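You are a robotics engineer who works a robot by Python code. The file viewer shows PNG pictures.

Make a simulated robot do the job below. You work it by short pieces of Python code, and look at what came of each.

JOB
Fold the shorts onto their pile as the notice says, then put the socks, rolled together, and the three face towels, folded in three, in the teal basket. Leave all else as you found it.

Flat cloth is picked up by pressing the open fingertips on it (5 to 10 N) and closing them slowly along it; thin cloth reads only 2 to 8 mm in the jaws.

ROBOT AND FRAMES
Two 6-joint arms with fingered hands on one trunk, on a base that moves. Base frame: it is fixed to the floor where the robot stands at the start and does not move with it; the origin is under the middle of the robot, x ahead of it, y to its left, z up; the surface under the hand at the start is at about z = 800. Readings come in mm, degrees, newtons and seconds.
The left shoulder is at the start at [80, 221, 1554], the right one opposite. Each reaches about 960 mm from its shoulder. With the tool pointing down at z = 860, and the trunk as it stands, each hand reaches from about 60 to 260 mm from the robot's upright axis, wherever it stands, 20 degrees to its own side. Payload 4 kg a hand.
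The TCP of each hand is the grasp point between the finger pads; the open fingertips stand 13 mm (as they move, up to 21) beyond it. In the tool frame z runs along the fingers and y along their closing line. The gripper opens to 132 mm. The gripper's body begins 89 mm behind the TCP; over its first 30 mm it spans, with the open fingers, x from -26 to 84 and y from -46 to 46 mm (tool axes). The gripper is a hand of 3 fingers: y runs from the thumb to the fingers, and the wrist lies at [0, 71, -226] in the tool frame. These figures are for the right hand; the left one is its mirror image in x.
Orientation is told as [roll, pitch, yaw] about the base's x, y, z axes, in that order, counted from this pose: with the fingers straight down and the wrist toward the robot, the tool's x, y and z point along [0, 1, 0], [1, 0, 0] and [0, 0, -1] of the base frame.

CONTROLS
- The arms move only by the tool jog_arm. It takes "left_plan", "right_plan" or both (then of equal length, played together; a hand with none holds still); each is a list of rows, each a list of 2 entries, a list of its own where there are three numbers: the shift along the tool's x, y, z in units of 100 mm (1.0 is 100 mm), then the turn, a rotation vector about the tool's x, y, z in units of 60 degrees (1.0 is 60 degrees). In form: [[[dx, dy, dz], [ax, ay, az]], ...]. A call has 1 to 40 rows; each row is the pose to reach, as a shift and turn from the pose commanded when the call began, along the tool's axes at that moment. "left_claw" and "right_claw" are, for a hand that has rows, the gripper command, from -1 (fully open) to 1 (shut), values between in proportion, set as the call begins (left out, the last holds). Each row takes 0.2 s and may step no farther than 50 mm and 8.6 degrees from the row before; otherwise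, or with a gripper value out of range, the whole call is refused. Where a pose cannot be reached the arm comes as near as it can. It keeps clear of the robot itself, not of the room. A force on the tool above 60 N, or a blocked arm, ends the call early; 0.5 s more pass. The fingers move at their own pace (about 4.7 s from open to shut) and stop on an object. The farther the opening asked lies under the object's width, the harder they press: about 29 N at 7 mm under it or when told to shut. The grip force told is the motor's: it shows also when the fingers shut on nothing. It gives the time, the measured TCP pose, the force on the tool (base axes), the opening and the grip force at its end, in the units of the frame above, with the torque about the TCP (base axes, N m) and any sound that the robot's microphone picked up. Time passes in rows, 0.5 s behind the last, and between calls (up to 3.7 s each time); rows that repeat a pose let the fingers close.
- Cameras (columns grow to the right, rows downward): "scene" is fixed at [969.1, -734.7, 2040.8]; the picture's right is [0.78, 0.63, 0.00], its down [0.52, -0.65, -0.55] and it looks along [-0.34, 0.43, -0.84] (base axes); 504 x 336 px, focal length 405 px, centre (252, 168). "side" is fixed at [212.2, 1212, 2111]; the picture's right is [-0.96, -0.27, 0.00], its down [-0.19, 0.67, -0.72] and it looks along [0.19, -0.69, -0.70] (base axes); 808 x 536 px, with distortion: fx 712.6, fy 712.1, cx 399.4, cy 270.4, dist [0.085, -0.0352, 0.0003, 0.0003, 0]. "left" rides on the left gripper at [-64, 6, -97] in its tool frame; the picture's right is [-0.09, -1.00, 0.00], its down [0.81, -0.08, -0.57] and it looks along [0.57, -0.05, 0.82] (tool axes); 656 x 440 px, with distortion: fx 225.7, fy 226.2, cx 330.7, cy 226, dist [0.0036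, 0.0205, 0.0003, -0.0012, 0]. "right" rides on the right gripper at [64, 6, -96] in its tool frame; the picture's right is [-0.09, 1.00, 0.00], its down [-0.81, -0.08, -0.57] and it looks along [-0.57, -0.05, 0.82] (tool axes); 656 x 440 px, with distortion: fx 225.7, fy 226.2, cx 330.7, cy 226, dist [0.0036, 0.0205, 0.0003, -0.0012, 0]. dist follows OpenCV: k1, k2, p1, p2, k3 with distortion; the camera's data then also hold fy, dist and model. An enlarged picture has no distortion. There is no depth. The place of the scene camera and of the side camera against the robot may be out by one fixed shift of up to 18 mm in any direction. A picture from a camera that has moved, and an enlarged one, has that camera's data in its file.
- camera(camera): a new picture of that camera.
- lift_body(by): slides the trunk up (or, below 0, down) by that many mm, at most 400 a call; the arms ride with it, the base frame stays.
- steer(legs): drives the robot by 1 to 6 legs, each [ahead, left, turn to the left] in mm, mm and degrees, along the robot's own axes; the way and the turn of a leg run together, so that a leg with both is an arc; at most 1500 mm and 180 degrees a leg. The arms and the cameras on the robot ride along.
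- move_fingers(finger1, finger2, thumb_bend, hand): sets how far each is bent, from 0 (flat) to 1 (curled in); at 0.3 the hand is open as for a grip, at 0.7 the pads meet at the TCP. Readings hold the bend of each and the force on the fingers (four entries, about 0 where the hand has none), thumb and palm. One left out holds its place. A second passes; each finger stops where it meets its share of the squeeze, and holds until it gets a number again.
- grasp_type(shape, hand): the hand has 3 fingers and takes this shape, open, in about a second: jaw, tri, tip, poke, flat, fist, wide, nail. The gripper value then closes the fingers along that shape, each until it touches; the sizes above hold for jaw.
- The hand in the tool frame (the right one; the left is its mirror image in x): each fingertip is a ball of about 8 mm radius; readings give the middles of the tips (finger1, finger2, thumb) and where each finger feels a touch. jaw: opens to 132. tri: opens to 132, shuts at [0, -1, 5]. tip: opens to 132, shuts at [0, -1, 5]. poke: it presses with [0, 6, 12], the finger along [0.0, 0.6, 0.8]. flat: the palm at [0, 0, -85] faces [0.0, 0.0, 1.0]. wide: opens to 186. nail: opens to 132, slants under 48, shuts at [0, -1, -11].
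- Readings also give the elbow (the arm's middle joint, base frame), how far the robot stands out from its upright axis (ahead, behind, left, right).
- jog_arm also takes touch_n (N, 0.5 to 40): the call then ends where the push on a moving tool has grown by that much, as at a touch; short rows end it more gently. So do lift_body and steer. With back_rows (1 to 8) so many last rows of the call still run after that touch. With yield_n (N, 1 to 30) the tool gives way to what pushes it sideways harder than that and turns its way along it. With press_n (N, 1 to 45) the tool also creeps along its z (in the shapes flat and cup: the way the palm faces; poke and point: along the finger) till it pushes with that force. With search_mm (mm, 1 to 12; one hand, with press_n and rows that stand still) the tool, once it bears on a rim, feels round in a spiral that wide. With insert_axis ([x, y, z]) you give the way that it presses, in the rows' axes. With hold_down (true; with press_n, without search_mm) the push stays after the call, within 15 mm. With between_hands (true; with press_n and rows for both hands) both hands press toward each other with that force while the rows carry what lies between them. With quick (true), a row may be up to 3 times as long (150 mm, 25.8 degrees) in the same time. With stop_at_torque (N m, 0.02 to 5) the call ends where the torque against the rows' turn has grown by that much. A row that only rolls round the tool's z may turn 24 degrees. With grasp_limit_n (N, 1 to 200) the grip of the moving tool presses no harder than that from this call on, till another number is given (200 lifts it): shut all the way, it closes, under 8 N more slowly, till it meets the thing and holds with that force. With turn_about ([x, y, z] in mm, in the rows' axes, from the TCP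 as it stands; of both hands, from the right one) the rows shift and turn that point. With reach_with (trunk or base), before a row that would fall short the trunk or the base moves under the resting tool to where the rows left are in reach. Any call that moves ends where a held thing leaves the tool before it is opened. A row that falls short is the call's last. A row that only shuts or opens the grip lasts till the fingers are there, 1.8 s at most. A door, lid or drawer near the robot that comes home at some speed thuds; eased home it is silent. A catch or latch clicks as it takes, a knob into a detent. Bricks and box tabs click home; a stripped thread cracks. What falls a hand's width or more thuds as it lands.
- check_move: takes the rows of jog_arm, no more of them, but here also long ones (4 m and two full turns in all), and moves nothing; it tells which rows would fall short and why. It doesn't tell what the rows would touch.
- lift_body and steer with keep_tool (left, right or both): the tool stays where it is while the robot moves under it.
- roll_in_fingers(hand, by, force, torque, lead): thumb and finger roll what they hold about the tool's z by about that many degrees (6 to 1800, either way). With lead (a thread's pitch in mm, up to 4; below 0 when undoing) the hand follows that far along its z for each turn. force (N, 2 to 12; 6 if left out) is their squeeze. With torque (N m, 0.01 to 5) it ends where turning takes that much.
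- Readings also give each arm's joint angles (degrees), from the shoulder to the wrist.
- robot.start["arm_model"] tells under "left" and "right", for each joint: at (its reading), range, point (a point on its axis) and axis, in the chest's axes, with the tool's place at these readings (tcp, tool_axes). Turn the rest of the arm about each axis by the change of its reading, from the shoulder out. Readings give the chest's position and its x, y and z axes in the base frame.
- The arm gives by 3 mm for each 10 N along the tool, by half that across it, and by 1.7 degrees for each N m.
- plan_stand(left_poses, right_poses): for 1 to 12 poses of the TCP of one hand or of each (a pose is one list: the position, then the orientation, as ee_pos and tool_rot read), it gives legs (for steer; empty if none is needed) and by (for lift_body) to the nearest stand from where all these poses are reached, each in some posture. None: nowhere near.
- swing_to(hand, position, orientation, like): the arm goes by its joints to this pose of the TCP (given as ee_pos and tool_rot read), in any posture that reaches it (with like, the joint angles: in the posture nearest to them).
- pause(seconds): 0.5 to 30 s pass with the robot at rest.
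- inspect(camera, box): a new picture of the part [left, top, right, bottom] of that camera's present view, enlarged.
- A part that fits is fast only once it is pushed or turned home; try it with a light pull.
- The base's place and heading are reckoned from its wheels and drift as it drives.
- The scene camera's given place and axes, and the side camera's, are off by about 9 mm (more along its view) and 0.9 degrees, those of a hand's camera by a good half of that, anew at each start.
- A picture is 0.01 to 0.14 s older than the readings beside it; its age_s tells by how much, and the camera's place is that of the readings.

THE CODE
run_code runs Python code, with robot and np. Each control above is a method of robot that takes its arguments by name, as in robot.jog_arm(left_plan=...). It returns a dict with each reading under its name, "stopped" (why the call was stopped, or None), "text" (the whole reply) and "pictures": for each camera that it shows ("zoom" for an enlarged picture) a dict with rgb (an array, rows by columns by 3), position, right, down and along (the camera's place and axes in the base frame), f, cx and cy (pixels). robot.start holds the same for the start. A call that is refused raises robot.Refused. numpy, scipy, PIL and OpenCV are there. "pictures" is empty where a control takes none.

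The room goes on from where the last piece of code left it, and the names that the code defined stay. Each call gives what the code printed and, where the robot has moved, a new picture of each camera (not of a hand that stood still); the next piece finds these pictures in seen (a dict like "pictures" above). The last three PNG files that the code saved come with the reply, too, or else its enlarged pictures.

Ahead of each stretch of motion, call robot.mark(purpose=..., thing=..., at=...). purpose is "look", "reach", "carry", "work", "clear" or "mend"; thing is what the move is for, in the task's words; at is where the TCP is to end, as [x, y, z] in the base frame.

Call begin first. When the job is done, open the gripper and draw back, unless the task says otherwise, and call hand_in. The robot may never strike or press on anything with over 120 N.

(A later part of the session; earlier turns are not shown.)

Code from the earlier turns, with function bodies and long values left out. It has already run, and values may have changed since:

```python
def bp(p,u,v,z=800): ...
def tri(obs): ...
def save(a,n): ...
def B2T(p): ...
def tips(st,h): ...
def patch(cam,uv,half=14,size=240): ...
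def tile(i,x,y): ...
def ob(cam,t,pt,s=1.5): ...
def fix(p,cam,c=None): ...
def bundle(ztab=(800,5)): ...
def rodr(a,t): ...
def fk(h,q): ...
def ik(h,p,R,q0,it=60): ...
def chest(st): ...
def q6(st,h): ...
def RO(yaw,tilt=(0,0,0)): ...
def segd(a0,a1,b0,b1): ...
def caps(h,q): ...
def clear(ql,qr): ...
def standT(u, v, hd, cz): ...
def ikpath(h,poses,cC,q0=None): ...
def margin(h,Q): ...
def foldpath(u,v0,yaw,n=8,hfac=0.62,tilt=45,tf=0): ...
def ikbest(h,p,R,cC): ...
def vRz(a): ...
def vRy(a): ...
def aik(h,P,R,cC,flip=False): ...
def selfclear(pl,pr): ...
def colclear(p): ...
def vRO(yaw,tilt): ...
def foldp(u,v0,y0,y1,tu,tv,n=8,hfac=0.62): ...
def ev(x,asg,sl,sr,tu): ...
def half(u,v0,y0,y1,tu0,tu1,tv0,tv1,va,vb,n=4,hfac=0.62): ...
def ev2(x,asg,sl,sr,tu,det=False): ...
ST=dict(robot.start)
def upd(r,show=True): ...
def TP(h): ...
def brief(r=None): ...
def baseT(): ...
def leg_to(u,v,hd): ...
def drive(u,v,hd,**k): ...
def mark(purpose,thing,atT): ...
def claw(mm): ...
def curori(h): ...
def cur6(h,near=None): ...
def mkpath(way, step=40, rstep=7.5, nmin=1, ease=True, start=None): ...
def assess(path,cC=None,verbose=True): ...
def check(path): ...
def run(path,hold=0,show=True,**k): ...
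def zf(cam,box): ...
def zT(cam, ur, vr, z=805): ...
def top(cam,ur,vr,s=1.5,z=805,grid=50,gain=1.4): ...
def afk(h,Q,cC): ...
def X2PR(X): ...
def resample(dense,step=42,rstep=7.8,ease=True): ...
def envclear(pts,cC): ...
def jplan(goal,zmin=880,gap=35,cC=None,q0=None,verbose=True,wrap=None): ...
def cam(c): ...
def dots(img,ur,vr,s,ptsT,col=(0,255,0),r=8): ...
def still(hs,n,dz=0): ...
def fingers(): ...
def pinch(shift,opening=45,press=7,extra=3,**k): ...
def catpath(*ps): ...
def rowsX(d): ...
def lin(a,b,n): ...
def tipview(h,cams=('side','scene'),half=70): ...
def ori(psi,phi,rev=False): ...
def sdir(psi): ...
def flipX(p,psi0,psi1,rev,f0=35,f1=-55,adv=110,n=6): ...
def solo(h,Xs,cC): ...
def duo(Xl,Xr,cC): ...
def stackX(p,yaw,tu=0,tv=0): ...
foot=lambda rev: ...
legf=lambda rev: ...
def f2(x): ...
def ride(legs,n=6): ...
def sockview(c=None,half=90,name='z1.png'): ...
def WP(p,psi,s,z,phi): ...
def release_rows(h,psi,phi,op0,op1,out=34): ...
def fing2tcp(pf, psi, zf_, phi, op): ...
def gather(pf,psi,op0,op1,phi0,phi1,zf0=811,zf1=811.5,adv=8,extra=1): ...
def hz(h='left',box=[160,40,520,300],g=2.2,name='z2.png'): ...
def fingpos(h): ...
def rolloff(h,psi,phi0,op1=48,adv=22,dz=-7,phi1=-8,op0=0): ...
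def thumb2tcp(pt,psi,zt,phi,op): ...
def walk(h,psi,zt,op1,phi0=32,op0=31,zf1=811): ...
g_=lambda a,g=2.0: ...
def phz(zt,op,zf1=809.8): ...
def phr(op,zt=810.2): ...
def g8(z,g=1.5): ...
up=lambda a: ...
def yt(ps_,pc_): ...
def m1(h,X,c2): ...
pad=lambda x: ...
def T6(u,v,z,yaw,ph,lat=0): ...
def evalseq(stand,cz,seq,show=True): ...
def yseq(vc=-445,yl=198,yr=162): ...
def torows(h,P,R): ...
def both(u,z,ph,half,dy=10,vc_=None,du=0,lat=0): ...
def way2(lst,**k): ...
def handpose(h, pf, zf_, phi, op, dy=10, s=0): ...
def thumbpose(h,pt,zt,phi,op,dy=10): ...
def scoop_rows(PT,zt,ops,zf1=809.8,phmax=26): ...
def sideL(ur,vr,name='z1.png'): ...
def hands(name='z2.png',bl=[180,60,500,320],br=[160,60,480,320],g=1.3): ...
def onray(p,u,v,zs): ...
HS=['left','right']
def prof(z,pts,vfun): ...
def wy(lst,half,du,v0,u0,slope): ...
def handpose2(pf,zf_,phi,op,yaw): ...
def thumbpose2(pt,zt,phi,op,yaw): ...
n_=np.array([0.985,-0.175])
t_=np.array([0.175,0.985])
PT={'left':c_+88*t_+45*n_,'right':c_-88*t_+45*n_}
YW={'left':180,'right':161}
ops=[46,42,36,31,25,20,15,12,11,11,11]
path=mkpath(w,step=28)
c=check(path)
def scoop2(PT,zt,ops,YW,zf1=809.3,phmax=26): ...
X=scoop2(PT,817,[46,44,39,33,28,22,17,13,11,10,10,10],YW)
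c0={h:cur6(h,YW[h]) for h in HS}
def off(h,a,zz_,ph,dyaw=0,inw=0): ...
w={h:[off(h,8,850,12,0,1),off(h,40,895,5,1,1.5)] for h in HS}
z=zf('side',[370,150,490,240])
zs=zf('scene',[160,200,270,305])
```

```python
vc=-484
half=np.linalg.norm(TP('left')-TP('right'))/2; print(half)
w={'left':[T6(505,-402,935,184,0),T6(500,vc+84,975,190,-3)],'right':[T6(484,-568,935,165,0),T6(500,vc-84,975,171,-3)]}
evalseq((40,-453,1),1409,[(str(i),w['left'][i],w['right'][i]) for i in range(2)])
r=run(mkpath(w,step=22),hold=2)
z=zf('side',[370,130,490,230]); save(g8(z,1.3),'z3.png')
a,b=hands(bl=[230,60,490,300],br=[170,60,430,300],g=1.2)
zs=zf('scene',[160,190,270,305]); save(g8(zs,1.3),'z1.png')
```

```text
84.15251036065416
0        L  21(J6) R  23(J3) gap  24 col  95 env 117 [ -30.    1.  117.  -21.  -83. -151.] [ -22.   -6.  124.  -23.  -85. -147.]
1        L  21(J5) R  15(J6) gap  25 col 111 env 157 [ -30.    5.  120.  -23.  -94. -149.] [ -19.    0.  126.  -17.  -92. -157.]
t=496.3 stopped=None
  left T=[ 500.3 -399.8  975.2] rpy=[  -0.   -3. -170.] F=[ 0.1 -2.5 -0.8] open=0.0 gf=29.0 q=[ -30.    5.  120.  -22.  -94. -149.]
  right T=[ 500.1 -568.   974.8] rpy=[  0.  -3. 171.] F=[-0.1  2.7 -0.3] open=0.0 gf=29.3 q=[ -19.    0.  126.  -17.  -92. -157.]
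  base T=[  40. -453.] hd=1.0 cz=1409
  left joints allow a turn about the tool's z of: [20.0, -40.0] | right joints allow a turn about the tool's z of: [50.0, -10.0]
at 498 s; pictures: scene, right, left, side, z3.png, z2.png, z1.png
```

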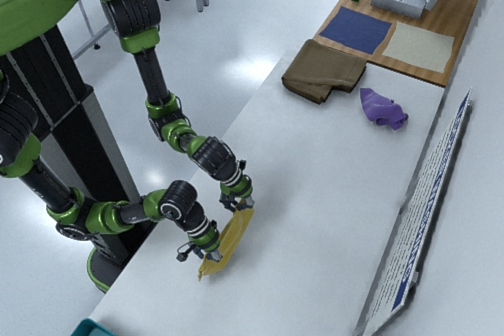

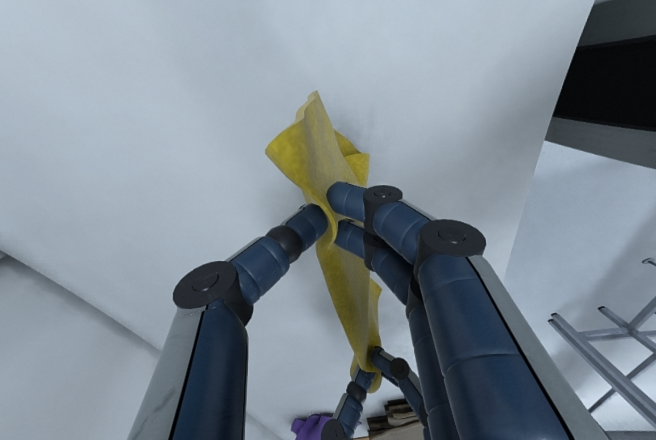

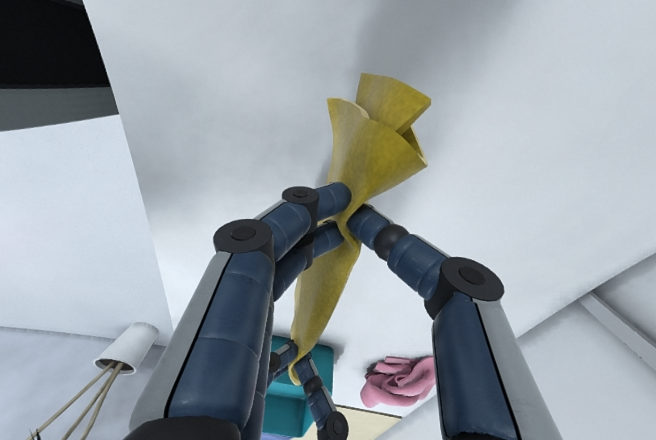

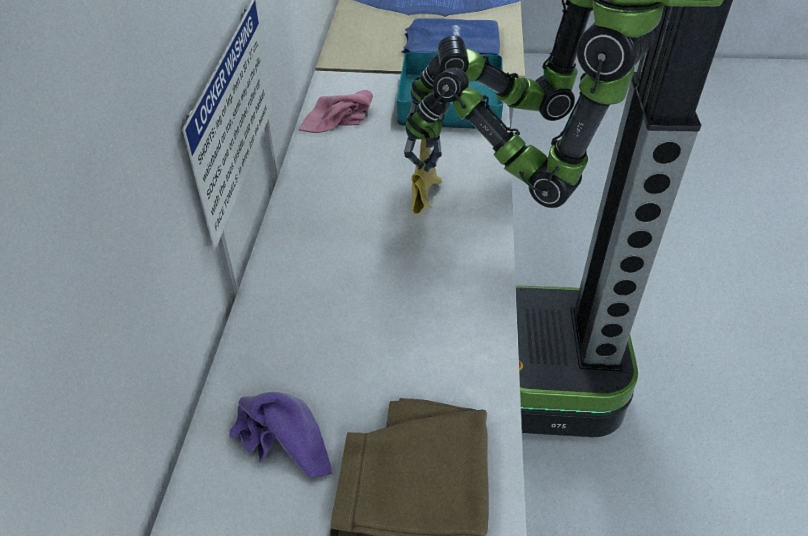

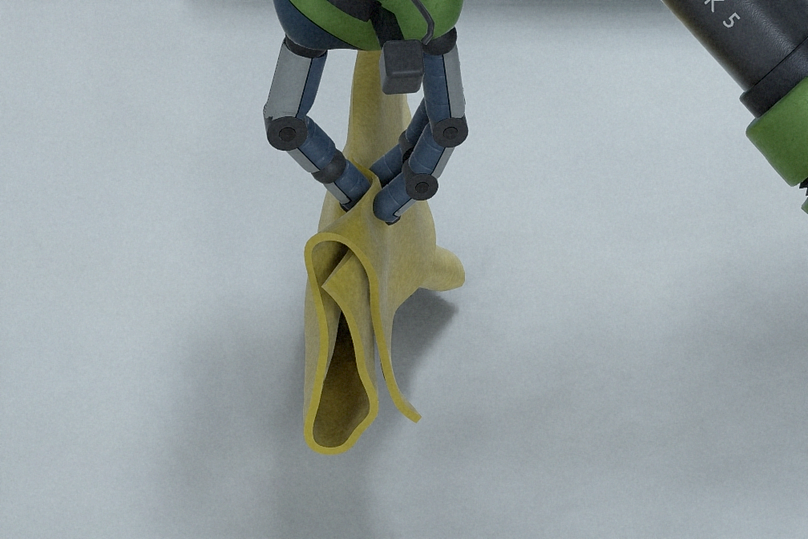

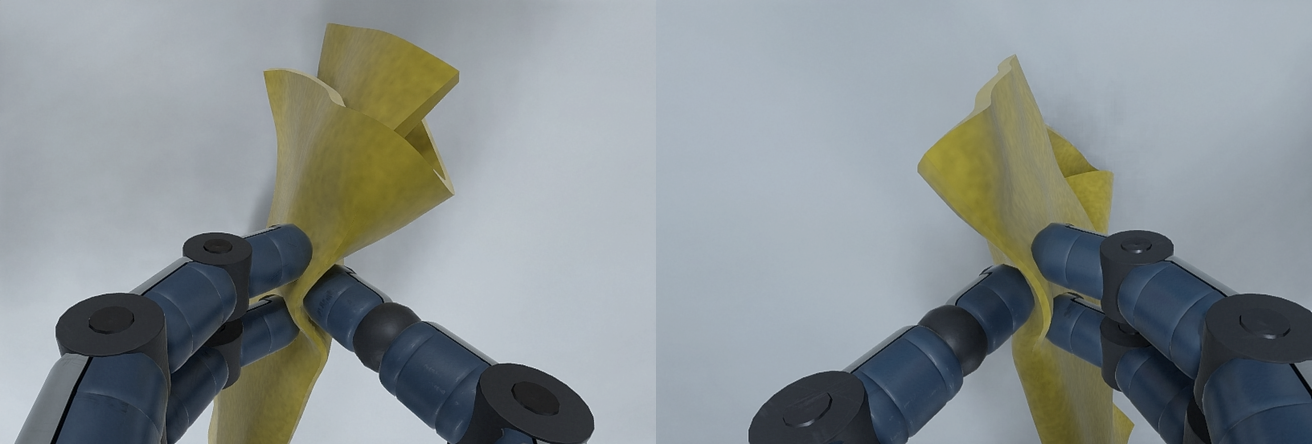

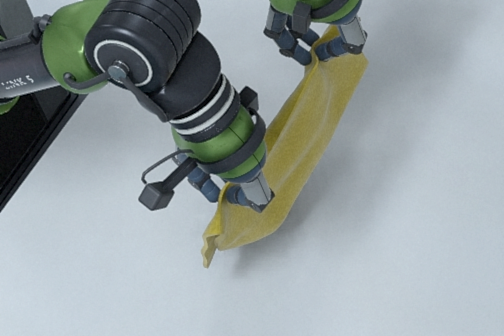

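```python
z=zf('side',[370,130,490,230])
P=prof(z,[(325,238),(375,290),(385,360),(418,418),(325,450),(310,400)],lambda u:-350)
print(robot.start['text'][:1500])
```

```text
[ 516. -350.  982.] 0
[ 491. -350.  952.] 39
[ 486. -350.  909.] 82
[ 468. -350.  874.] 122
[ 515. -350.  850.] 174
[ 522. -350.  881.] 207
time: 0.0
left_ee_pos: [583.3, 171.9, 922.7]
left_tool_rot: [0.1, 0.2, 0.0]
left_force: [0.0, 0.0, 0.0]
left_ft_torque: [0.0, 0.0, 0.0]
left_opening: 131.8
left_grasp_force: 0.0
left_shape: jaw
left_bend: [0.3, 0.3, 0.3]
left_finger forces: [0.0, 0.0, 0.1, 0.0, 0.1, 0.0]
left_fingertips: [[-12.2, 73.6, 5.1], [11.6, 74.4, 3.8], [0.5, -74.9, 3.9]]
left_joint angles: [-4.9, 36.0, 0.0, 39.5, 3.4, -115.4, 5.3]
left_elbow: [330.0, 199.0, 1273.0]
right_ee_pos: [603.2, -315.3, 950.1]
right_tool_rot: [0.0, 0.1, 0.0]
right_force: [0.0, 0.0, 0.0]
right_ft_torque: [0.0, 0.0, 0.0]
right_opening: 131.8
right_grasp_force: 0.1
right_shape: jaw
right_bend: [0.3, 0.3, 0.3]
right_finger forces: [0.0, 0.0, 0.0, 0.1, 0.0, 0.0]
right_fingertips: [[11.9, 73.7, 4.9], [-11.7, 74.2, 4.8], [0.0, -75.0, 4.3]]
right_joint angles: [9.1, 40.8, 0.0, 35.7, -6.5, -115.9, -9.8]
right_elbow: [350.0, -264.0, 1295.0]
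trunk travel left (down, up): [-806.0, 34.0]
robot x, y, heading: [0.7, 1.8, 0.1]
stands out: [730.0, 290.0, 300.0, 360.0]
chest position: [5.5, -0.6, 1553.6]
chest axes: [[1.0, 0.0, -0.0035], [0.0, 1.0, 0.0004], [0.0035, -0.0004, 1.0]]
at 498 s; pictures: 832_zoom.png
```

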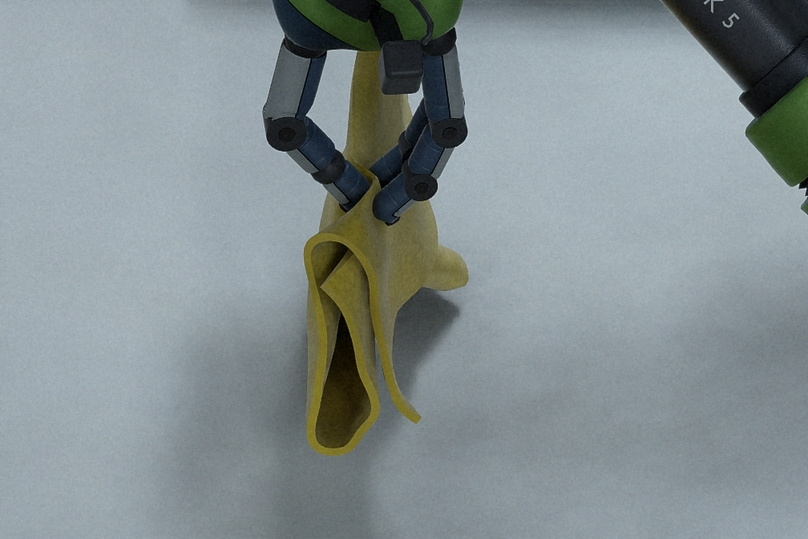

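```python
mark('mend','yellow face towel',[470,-484,826])
w=way2([(470,940,-5,84),(425,922,-8,84),(385,915,-10,84)],dy=9.5)
evalseq((40,-453,1),1409,[(str(i),w['left'][i],w['right'][i]) for i in range(3)])
r=run(mkpath(w,step=24),hold=2)
z=zf('side',[390,150,510,250]); save(g8(z,1.3),'z3.png')
a,b=hands(bl=[200,40,520,320],br=[140,40,460,320],g=1.2)
zs=zf('scene',[140,180,260,300]); save(g8(zs,1.3),'z1.png')
```

```text
0        L  24(J5) R  18(J6) gap  25 col  97 env 122 [ -32.   -0.  120.  -22.  -91. -146.] [ -20.   -5.  125.  -18.  -89. -154.]
1        L  22(J5) R  19(J3) gap  25 col  82 env 104 [ -35.   -5.  122.  -22.  -93. -143.] [ -23.  -11.  128.  -18.  -89. -151.]
2        L  20(J5) R  16(J3) gap  25 col  78 env  97 [ -38.  -10.  125.  -23.  -95. -140.] [ -26.  -16.  131.  -18.  -90. -149.]
t=499.9 stopped=None
  left T=[ 385.2 -399.8  914.4] rpy=[  -2.  -10. -170.] F=[ 0.  -1.5 -0.3] open=0.0 gf=28.6 q=[ -38.  -10.  126.  -22.  -95. -140.]
  right T=[ 385.6 -567.6  914.6] rpy=[  1. -10. 170.] F=[-0.2  3.   0.8] open=0.0 gf=28.8 q=[ -26.  -16.  131.  -18.  -91. -149.]
  base T=[  40. -453.] hd=1.0 cz=1409
  left joints allow a turn about the tool's z of: [30.0, -30.0] | right joints allow a turn about the tool's z of: [40.0, -20.0]
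at 500 s; pictures: scene, right, left, side, z3.png, z2.png, z1.png
```

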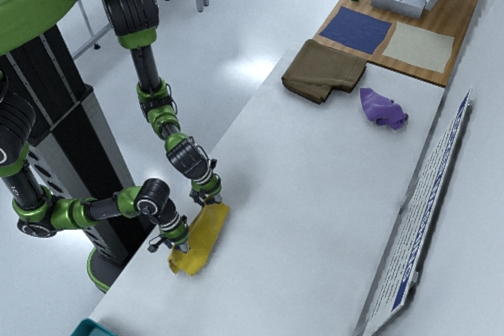

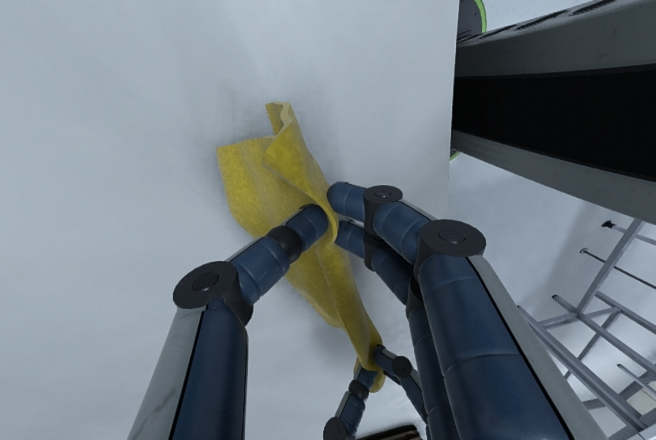

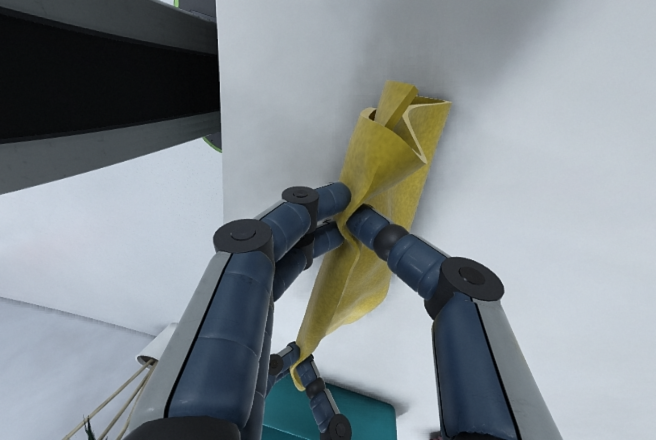

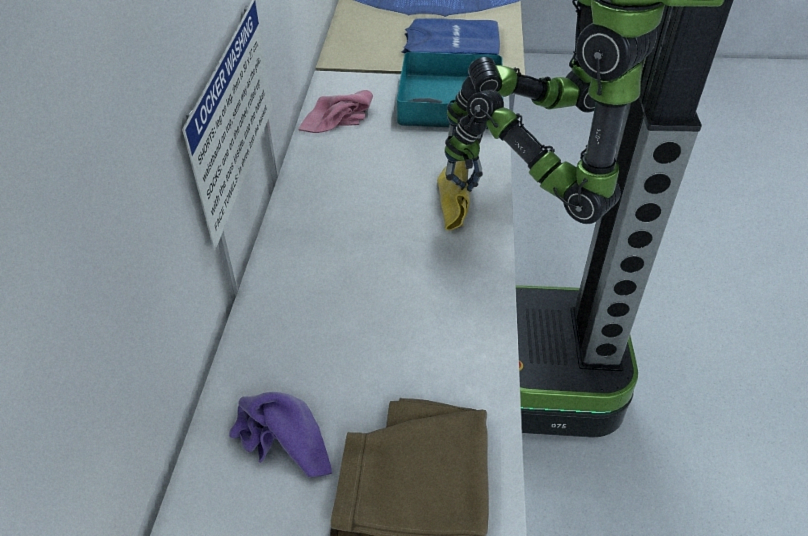

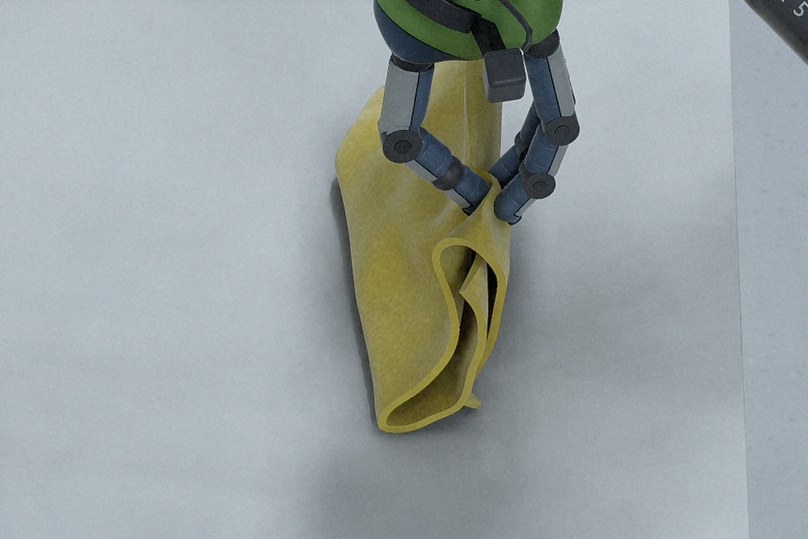

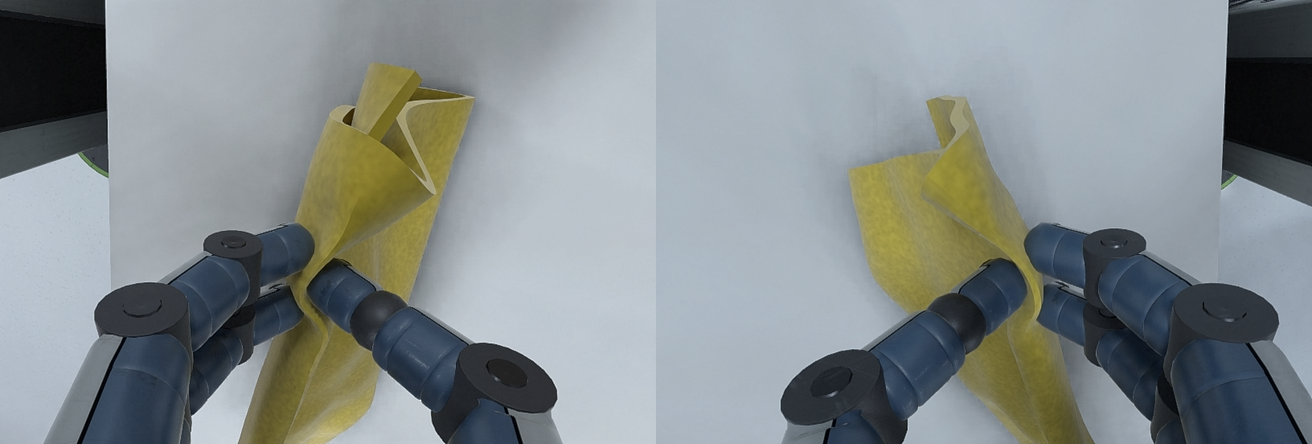

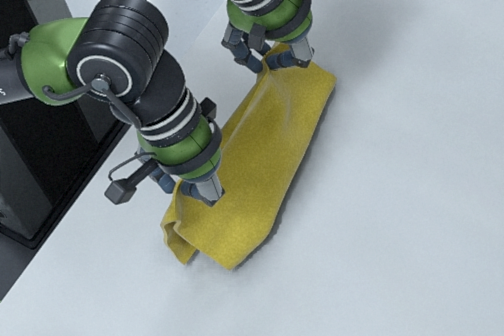

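```python
w=way2([(388,932,-18,84),(400,908,-22,84),(414,888,-20,84)],dy=9.5)
evalseq((40,-453,1),1409,[(str(i),w['left'][i],w['right'][i]) for i in range(3)])
r=run(mkpath(w,step=14,rstep=5),hold=2)
z=zf('side',[390,150,510,250]); save(g8(z,1.3),'z3.png')
a,b=hands(bl=[200,40,520,320],br=[140,40,460,320],g=1.2)
zs=zf('scene',[140,180,260,300]); save(g8(zs,1.3),'z1.png')
```

```text
0        L  12(J5) R  14(J5) gap  25 col  85 env 114 [ -34.   -4.  123.  -17. -103. -145.] [ -22.  -10.  129.  -14. -101. -153.]
1        L  13(J5) R  15(J5) gap  25 col  92 env  90 [ -32.   -2.  116.  -15. -102. -146.] [ -20.   -7.  122.  -12. -100. -154.]
2        L  18(J5) R  18(J6) gap  25 col  92 env  70 [ -31.   -2.  113.  -15.  -97. -145.] [ -20.   -7.  119.  -13.  -95. -154.]
t=502.2 stopped=None
  left T=[ 413.9 -400.2  888.3] rpy=[  -4.  -20. -170.] F=[-0.4 -1.7  0.5] open=0.0 gf=29.0 q=[ -31.   -2.  114.  -15.  -98. -145.]
  right T=[ 413.8 -568.   887.8] rpy=[  3. -19. 170.] F=[0.  2.9 1.5] open=0.0 gf=28.8 q=[ -20.   -7.  119.  -13.  -95. -154.]
  base T=[  40. -453.] hd=1.0 cz=1409
  left joints allow a turn about the tool's z of: [30.0, -30.0] | right joints allow a turn about the tool's z of: [40.0, -20.0]
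at 502 s; pictures: scene, right, left, side, z3.png, z2.png, z1.png
```

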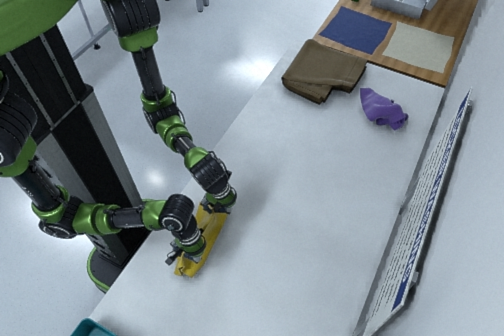

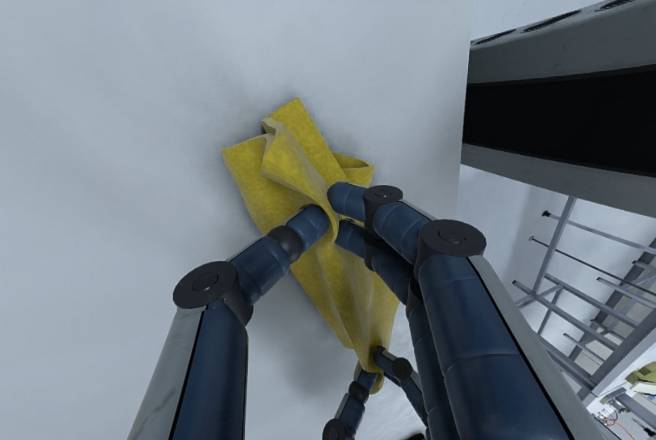

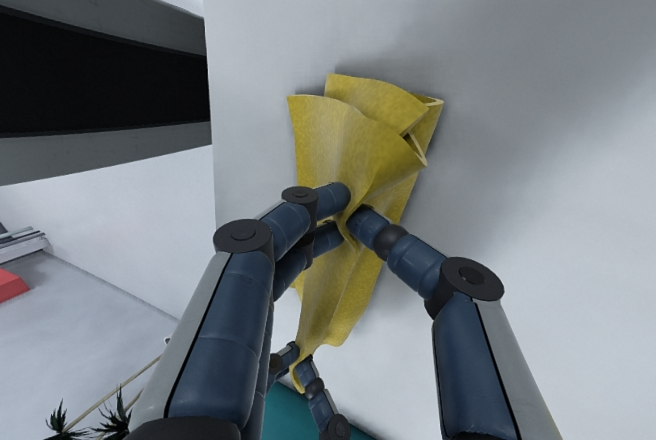

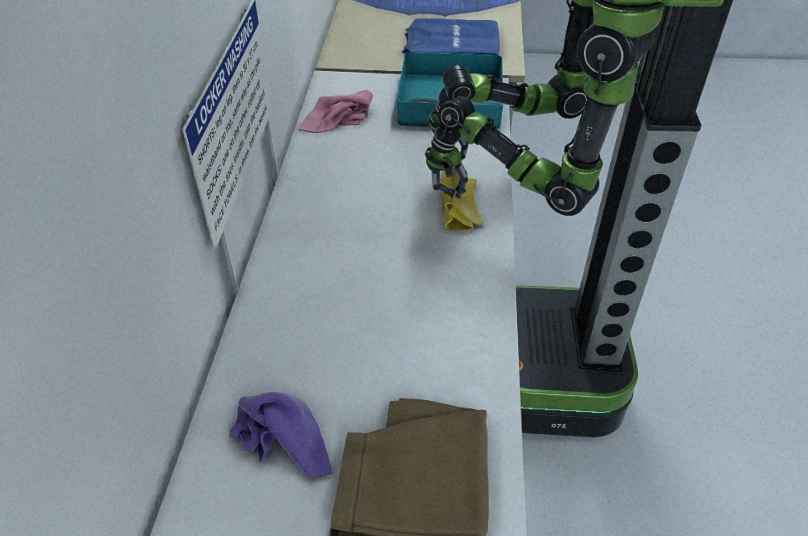

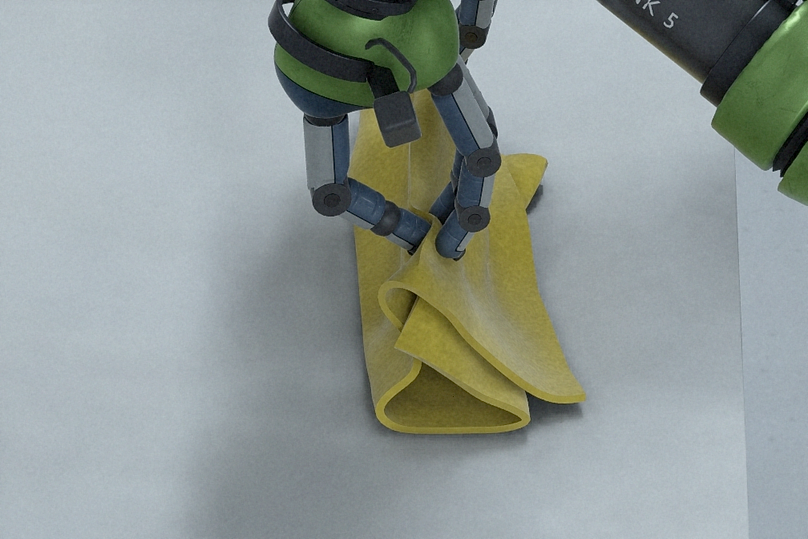

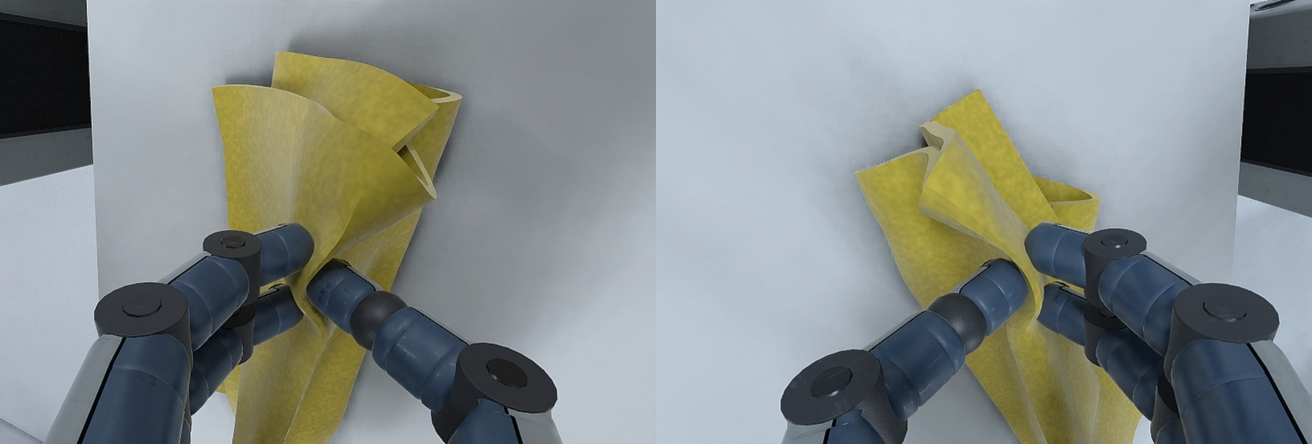

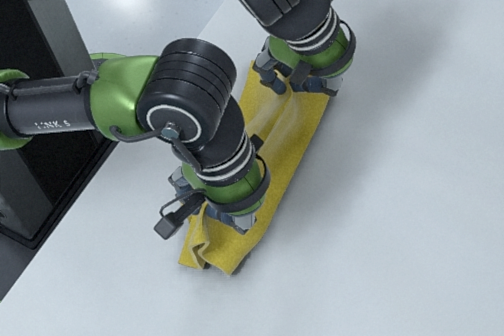

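```python
w=way2([(417,868,-14,84),(418,848,-6,84)],dy=9.5)
r=run(mkpath(w,step=14,rstep=5),show=False)
mark('clear','yellow face towel',[400,-484,900])
r=upd(robot.jog_arm(**still(HS,4),left_claw=claw(40),right_claw=claw(40)),False)
w=way2([(418,880,-2,86),(395,910,4,95)],dy=9.5)
r=run(mkpath(w,step=24),hold=1)
z=zf('side',[400,150,520,250]); save(g8(z,1.3),'z3.png')
a,b=hands(bl=[130,40,520,380],br=[130,40,520,380],g=1.2)
save(top('scene',(260,540),(-680,-300),s=2.3,z=810),'z1.png')
```

```text
t=506.6 stopped=None
  left T=[ 394.8 -388.9  910.4] rpy=[   0.    4. -170.] F=[ 0.4 -0.7 -0.5] open=40.8 gf=0.0 q=[ -42.  -17.  129.  -32.  -82. -133.]
  right T=[ 394.4 -578.9  910.4] rpy=[ -0.   4. 170.] F=[-0.7  0.1  0.4] open=41.1 gf=0.1 q=[ -29.  -25.  134.  -27.  -74. -141.]
  base T=[  40. -453.] hd=1.0 cz=1409
  left joints allow a turn about the tool's z of: [30.0, -50.0] | right joints allow a turn about the tool's z of: [60.0, -20.0]
at 507 s; pictures: scene, right, left, side, z3.png, z2.png, z1.png
```

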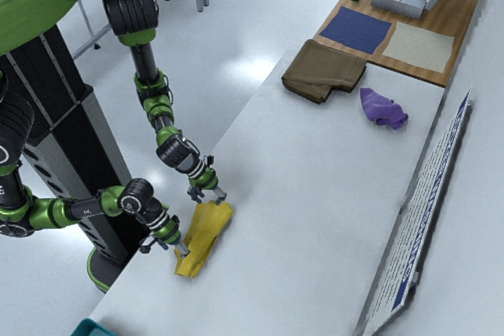

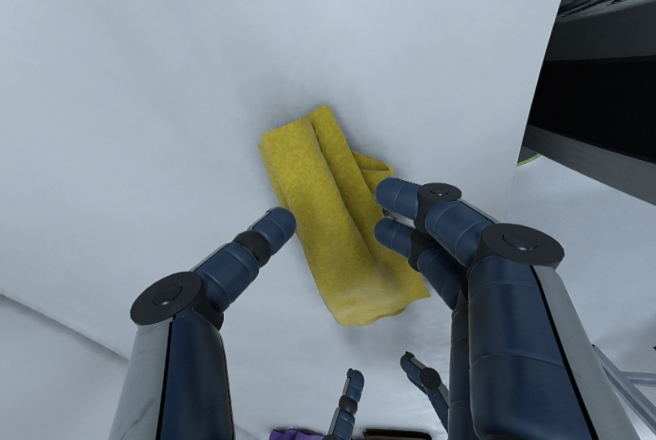

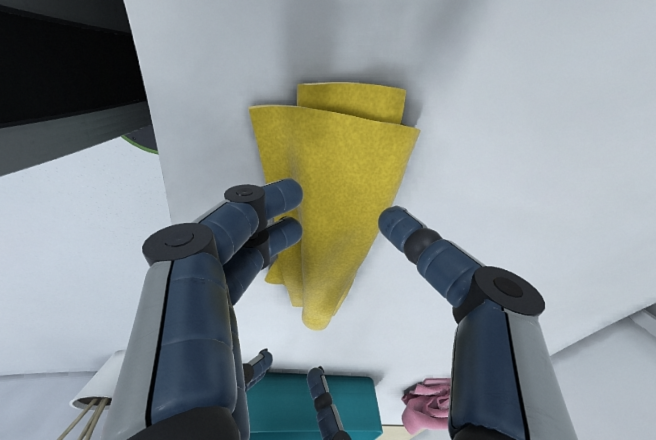

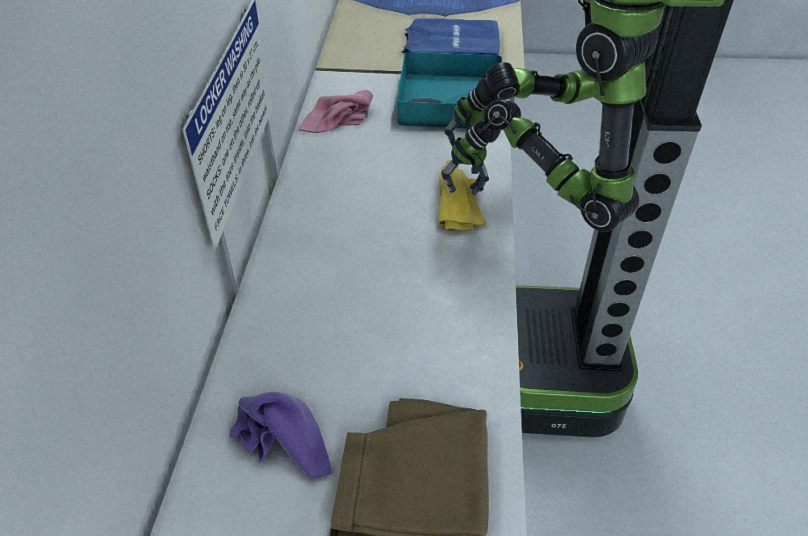

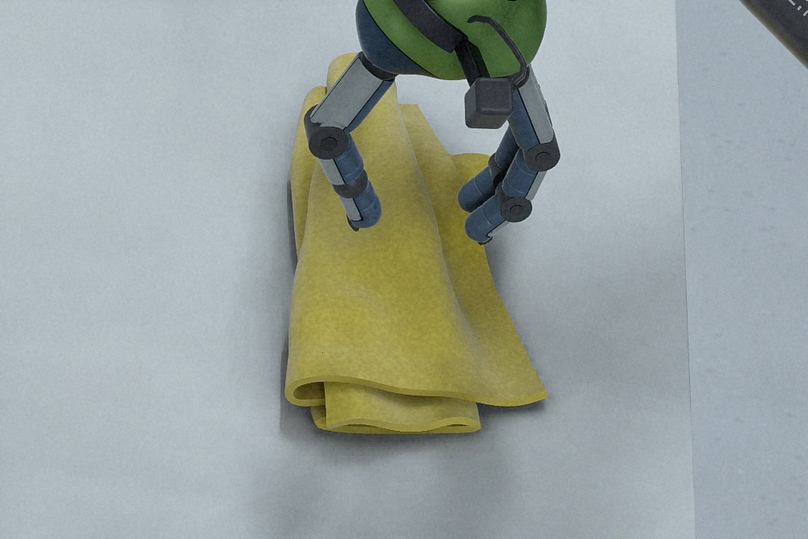

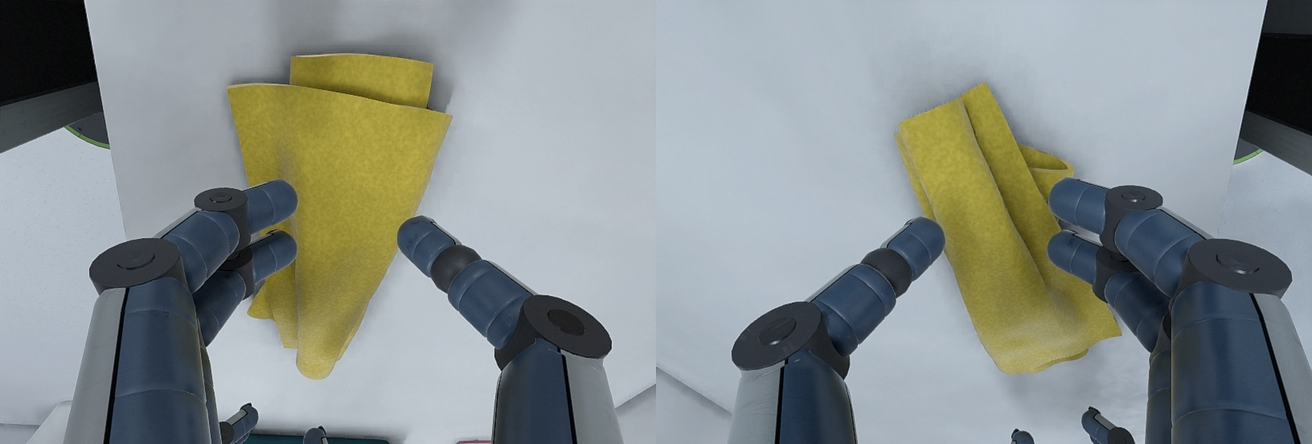

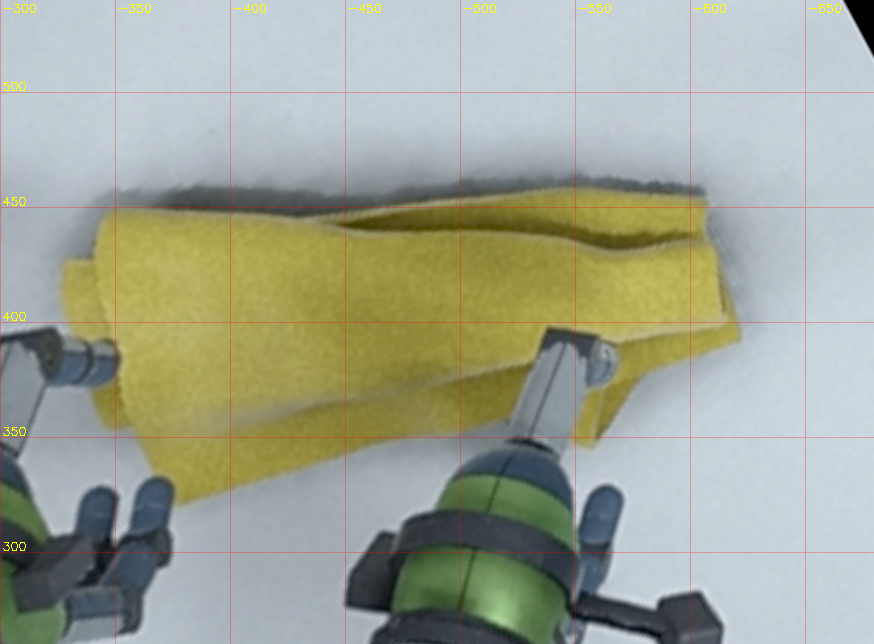

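```python
zr=zf('right',[250,80,420,220]); save(g8(zr,1.2),'z2.png')
zs=zf('scene',[160,245,215,290]); save(g8(zs,1.2),'z1.png')
zl=zf('left',[220,70,400,220]); save(g8(zl,1.2),'z3.png')
```

```text
at 507 s; pictures: z2.png, z1.png, z3.png
```

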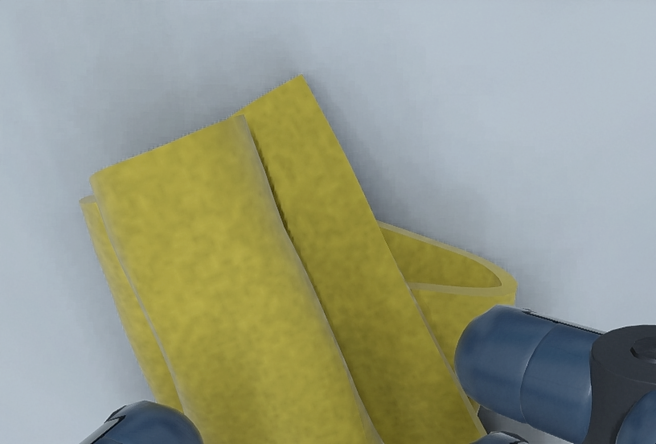

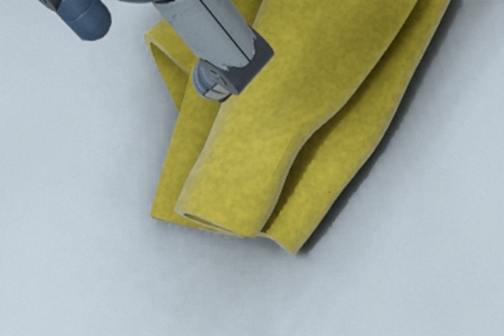

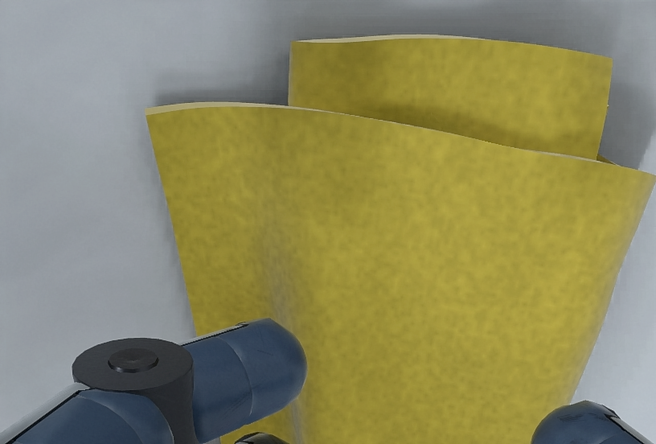

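```python
for nm,a,b in [('F right',(151,216),(302,75)),('pleat near',(176,211),(245,117)),('pleat far',(256,236),(92,177)),('slump',(145,38),(514,280)),('X',(296,254),(80,203))]:
    X,e=tri([(zs,*a),(zr,*b)]); print(nm,B2T(X).round(0),np.round(e,1))
z=zf('side',[400,150,520,250])
for nm,a,b in [('F left',(547,398),(146,111)),('bundle near',(480,428),(291,42))]:
    X,e=tri([(z,*a),(zl,*b)]); print(nm,B2T(X).round(0),np.round(e,1))
print([B2T(bp(zr,302,75,q)).round(0) for q in (805,815)])
```

```text
F right [ 395. -622.  814.] [1.1 1.1]
pleat near [ 408. -619.  829.] [1. 1.]
pleat far [ 444. -615.  837.] [0.4 0.4]
slump [ 354. -564.  828.] [1.1 1.1]
X [ 458. -609.  820.] [0.8 0.8]
F left [ 321. -368.  810.] [2.8 2.8]
bundle near [ 354. -344.  809.] [2.5 2.5]
[array([ 396., -620.,  805.]), array([ 395., -621.,  815.])]
at 507 s; pictures: 856_zoom.png
```

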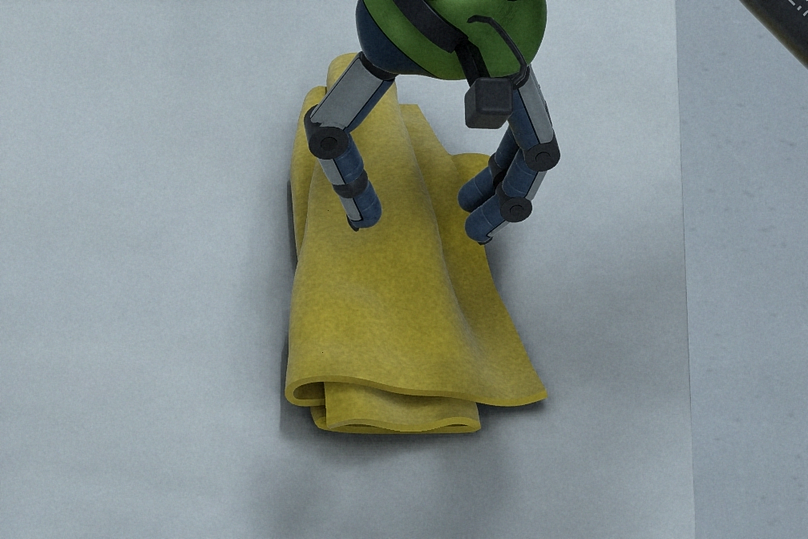

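```python
mark('reach','yellow face towel',[355,-497,817])
t_=np.array([0.28,-0.96]); n_=np.array([0.96,0.28])
YW={'left':202,'right':184}
PT={'left':np.array([321,-370])+22*t_+25*n_,'right':np.array([395,-621])-21*t_+24*n_}; print(PT)
w={}
for h in HS:
    back=6 if h=='left' else 17
    w[h]=[thumbpose2(PT[h]-(back+4)*n_,850,5,40,YW[h]),thumbpose2(PT[h]-back*n_,820,5,40,YW[h]),thumbpose2(PT[h],816.5,5,40,YW[h])]
evalseq((40,-453,1),1409,[(str(i),w['left'][i],w['right'][i]) for i in range(3)])
path=mkpath(w,step=16); c=check(path)
if 'every row' in c['text']:
    r=run(path,hold=2); fingers()
    a,b=hands(bl=[220,100,480,340],br=[180,100,440,340],g=1.2)
    zs=zf('scene',[150,235,215,295]); save(g8(zs,1.2),'z1.png')
```

```text
{'left': array([ 351.2, -384.1]), 'right': array([ 412.2, -594.1])}
0        L  23(J3) R  17(J6) gap  68 col  76 env  34 [ -60.  -24.  124.  -44.  -89. -101.] [ -23.  -35.  129.  -18.  -53. -155.]
1        L  28(J3) R  19(J6) gap  68 col  75 env   4 [-59. -24. 119. -44. -85. -99.] [ -22.  -34.  124.  -19.  -48. -153.]
2        L  29(J3) R  17(J6) gap  68 col  73 env   0 [-58. -24. 118. -44. -84. -99.] [ -22.  -31.  122.  -18.  -49. -155.]
every row is in reach
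left fingertips at the last pose, as now bent (base frame): [[360.0, -337.0, 810.0], [372.0, -357.0, 811.0], [414.0, -317.0, 816.0]]
right fingertips at the last pose, as now bent (base frame): [[457.0, -538.0, 810.0], [452.0, -514.0, 810.0], [510.0, -512.0, 816.0]]
t=509.1 stopped=None
  left T=[ 324.6 -395.5  817.3] rpy=[   2.    5. -158.] F=[-0.6 -0.3 -0.9] open=40.8 gf=0.0 q=[-58. -24. 118. -44. -84. -99.]
  right T=[ 383.5 -595.3  817.6] rpy=[   0.    5. -176.] F=[-1.  -0.1  1.1] open=41.1 gf=0.0 q=[ -22.  -30.  122.  -18.  -49. -154.]
  base T=[  40. -453.] hd=1.0 cz=1409
  left joints allow a turn about the tool's z of: [60.0, -50.0] | right joints allow a turn about the tool's z of: [100.0, -10.0]
left tips [[295.0, -395.0, 809.0], [304.0, -417.0, 811.0], [351.0, -385.0, 816.0]] ff [0.1, 0.0, 0.0, 0.0, 0.0, 0.1]
right tips [[356.0, -609.0, 810.0], [355.0, -586.0, 810.0], [412.0, -593.0, 816.0]] ff [0.0, 0.1, 0.0, 0.0, 0.0, 0.1]
at 509 s; pictures: scene, right, left, side, z2.png, z1.png
```

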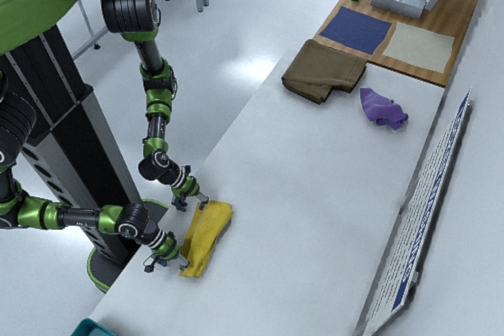

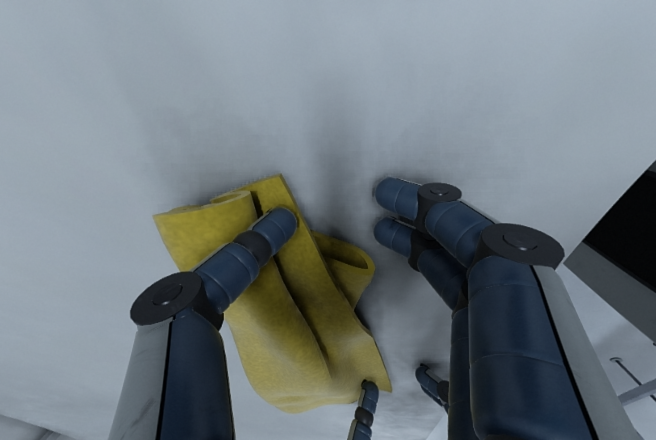

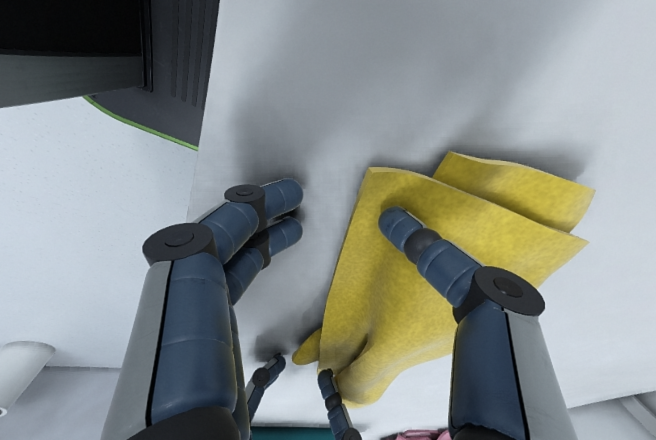

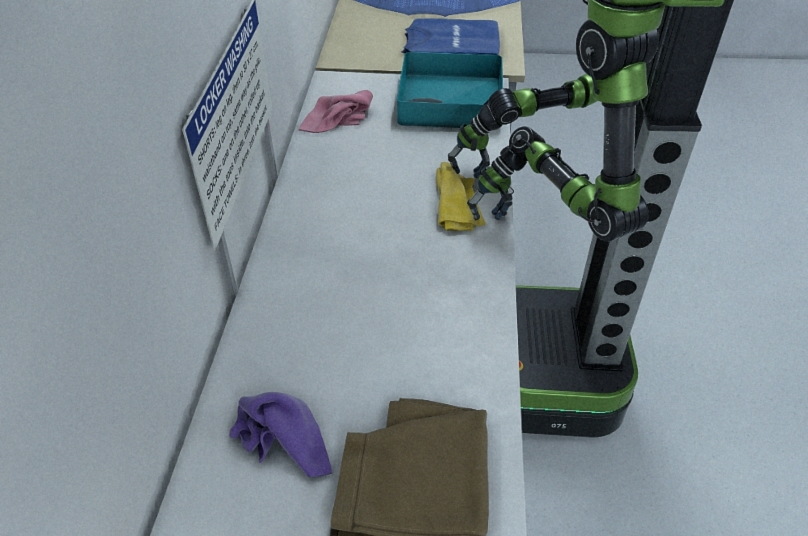

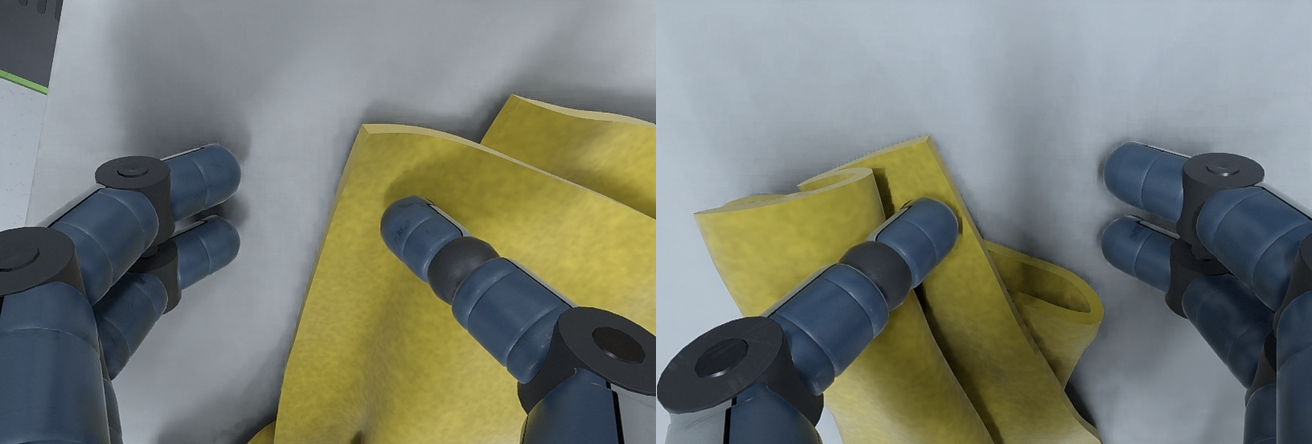

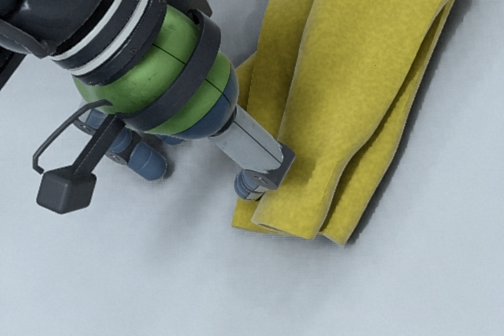

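```python
T0={h:B2T(tips(ST,h))[2] for h in HS}
PT={'left':T0['left'][:2]+5*n_,'right':T0['right'][:2]+12*np.array([1,-0.05])}
rows={h:np.array([thumbpose2(T0[h][:2],T0[h][2]+(9 if h=='right' else 1),5,40,YW[h]),thumbpose2(PT[h],T0[h][2]+(11 if h=='right' else 1),4,40,YW[h]),thumbpose2(PT[h],T0[h][2]+(9 if h=='right' else 0),4,40,YW[h]),thumbpose2(PT[h],815,3,40,YW[h]),thumbpose2(PT[h],812,2,40,YW[h])]) for h in HS}
r=run(rowsX(rows),hold=2); fingers()
a,b=hands(bl=[220,100,480,340],br=[180,100,440,340],g=1.2)
zs=zf('scene',[150,235,215,295]); save(g8(zs,1.2),'z1.png')
```

```text
t=510.8 stopped=None
  left T=[ 329.9 -393.5  815.8] rpy=[   1.    2. -158.] F=[-0.4 -0.2  0.9] open=40.8 gf=0.0 q=[ -54.  -22.  117.  -40.  -84. -104.]
  right T=[ 395.7 -595.4  816. ] rpy=[   0.    2. -176.] F=[-0.5  0.8  3.3] open=41.6 gf=0.0 q=[ -20.  -27.  120.  -14.  -53. -159.]
  base T=[  40. -453.] hd=1.0 cz=1410
  left joints allow a turn about the tool's z of: [50.0, -50.0] | right joints allow a turn about the tool's z of: [90.0, 0.0]
left tips [[300.0, -393.0, 810.0], [309.0, -415.0, 810.0], [357.0, -383.0, 813.0]] ff [0.0, 0.1, 0.1, 0.0, 0.0, 0.0]
right tips [[368.0, -609.0, 810.0], [367.0, -586.0, 810.0], [424.0, -593.0, 813.0]] ff [0.1, 0.1, 0.1, 0.0, 0.0, 0.0]
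at 511 s; pictures: scene, right, left, side, z2.png, z1.png
```

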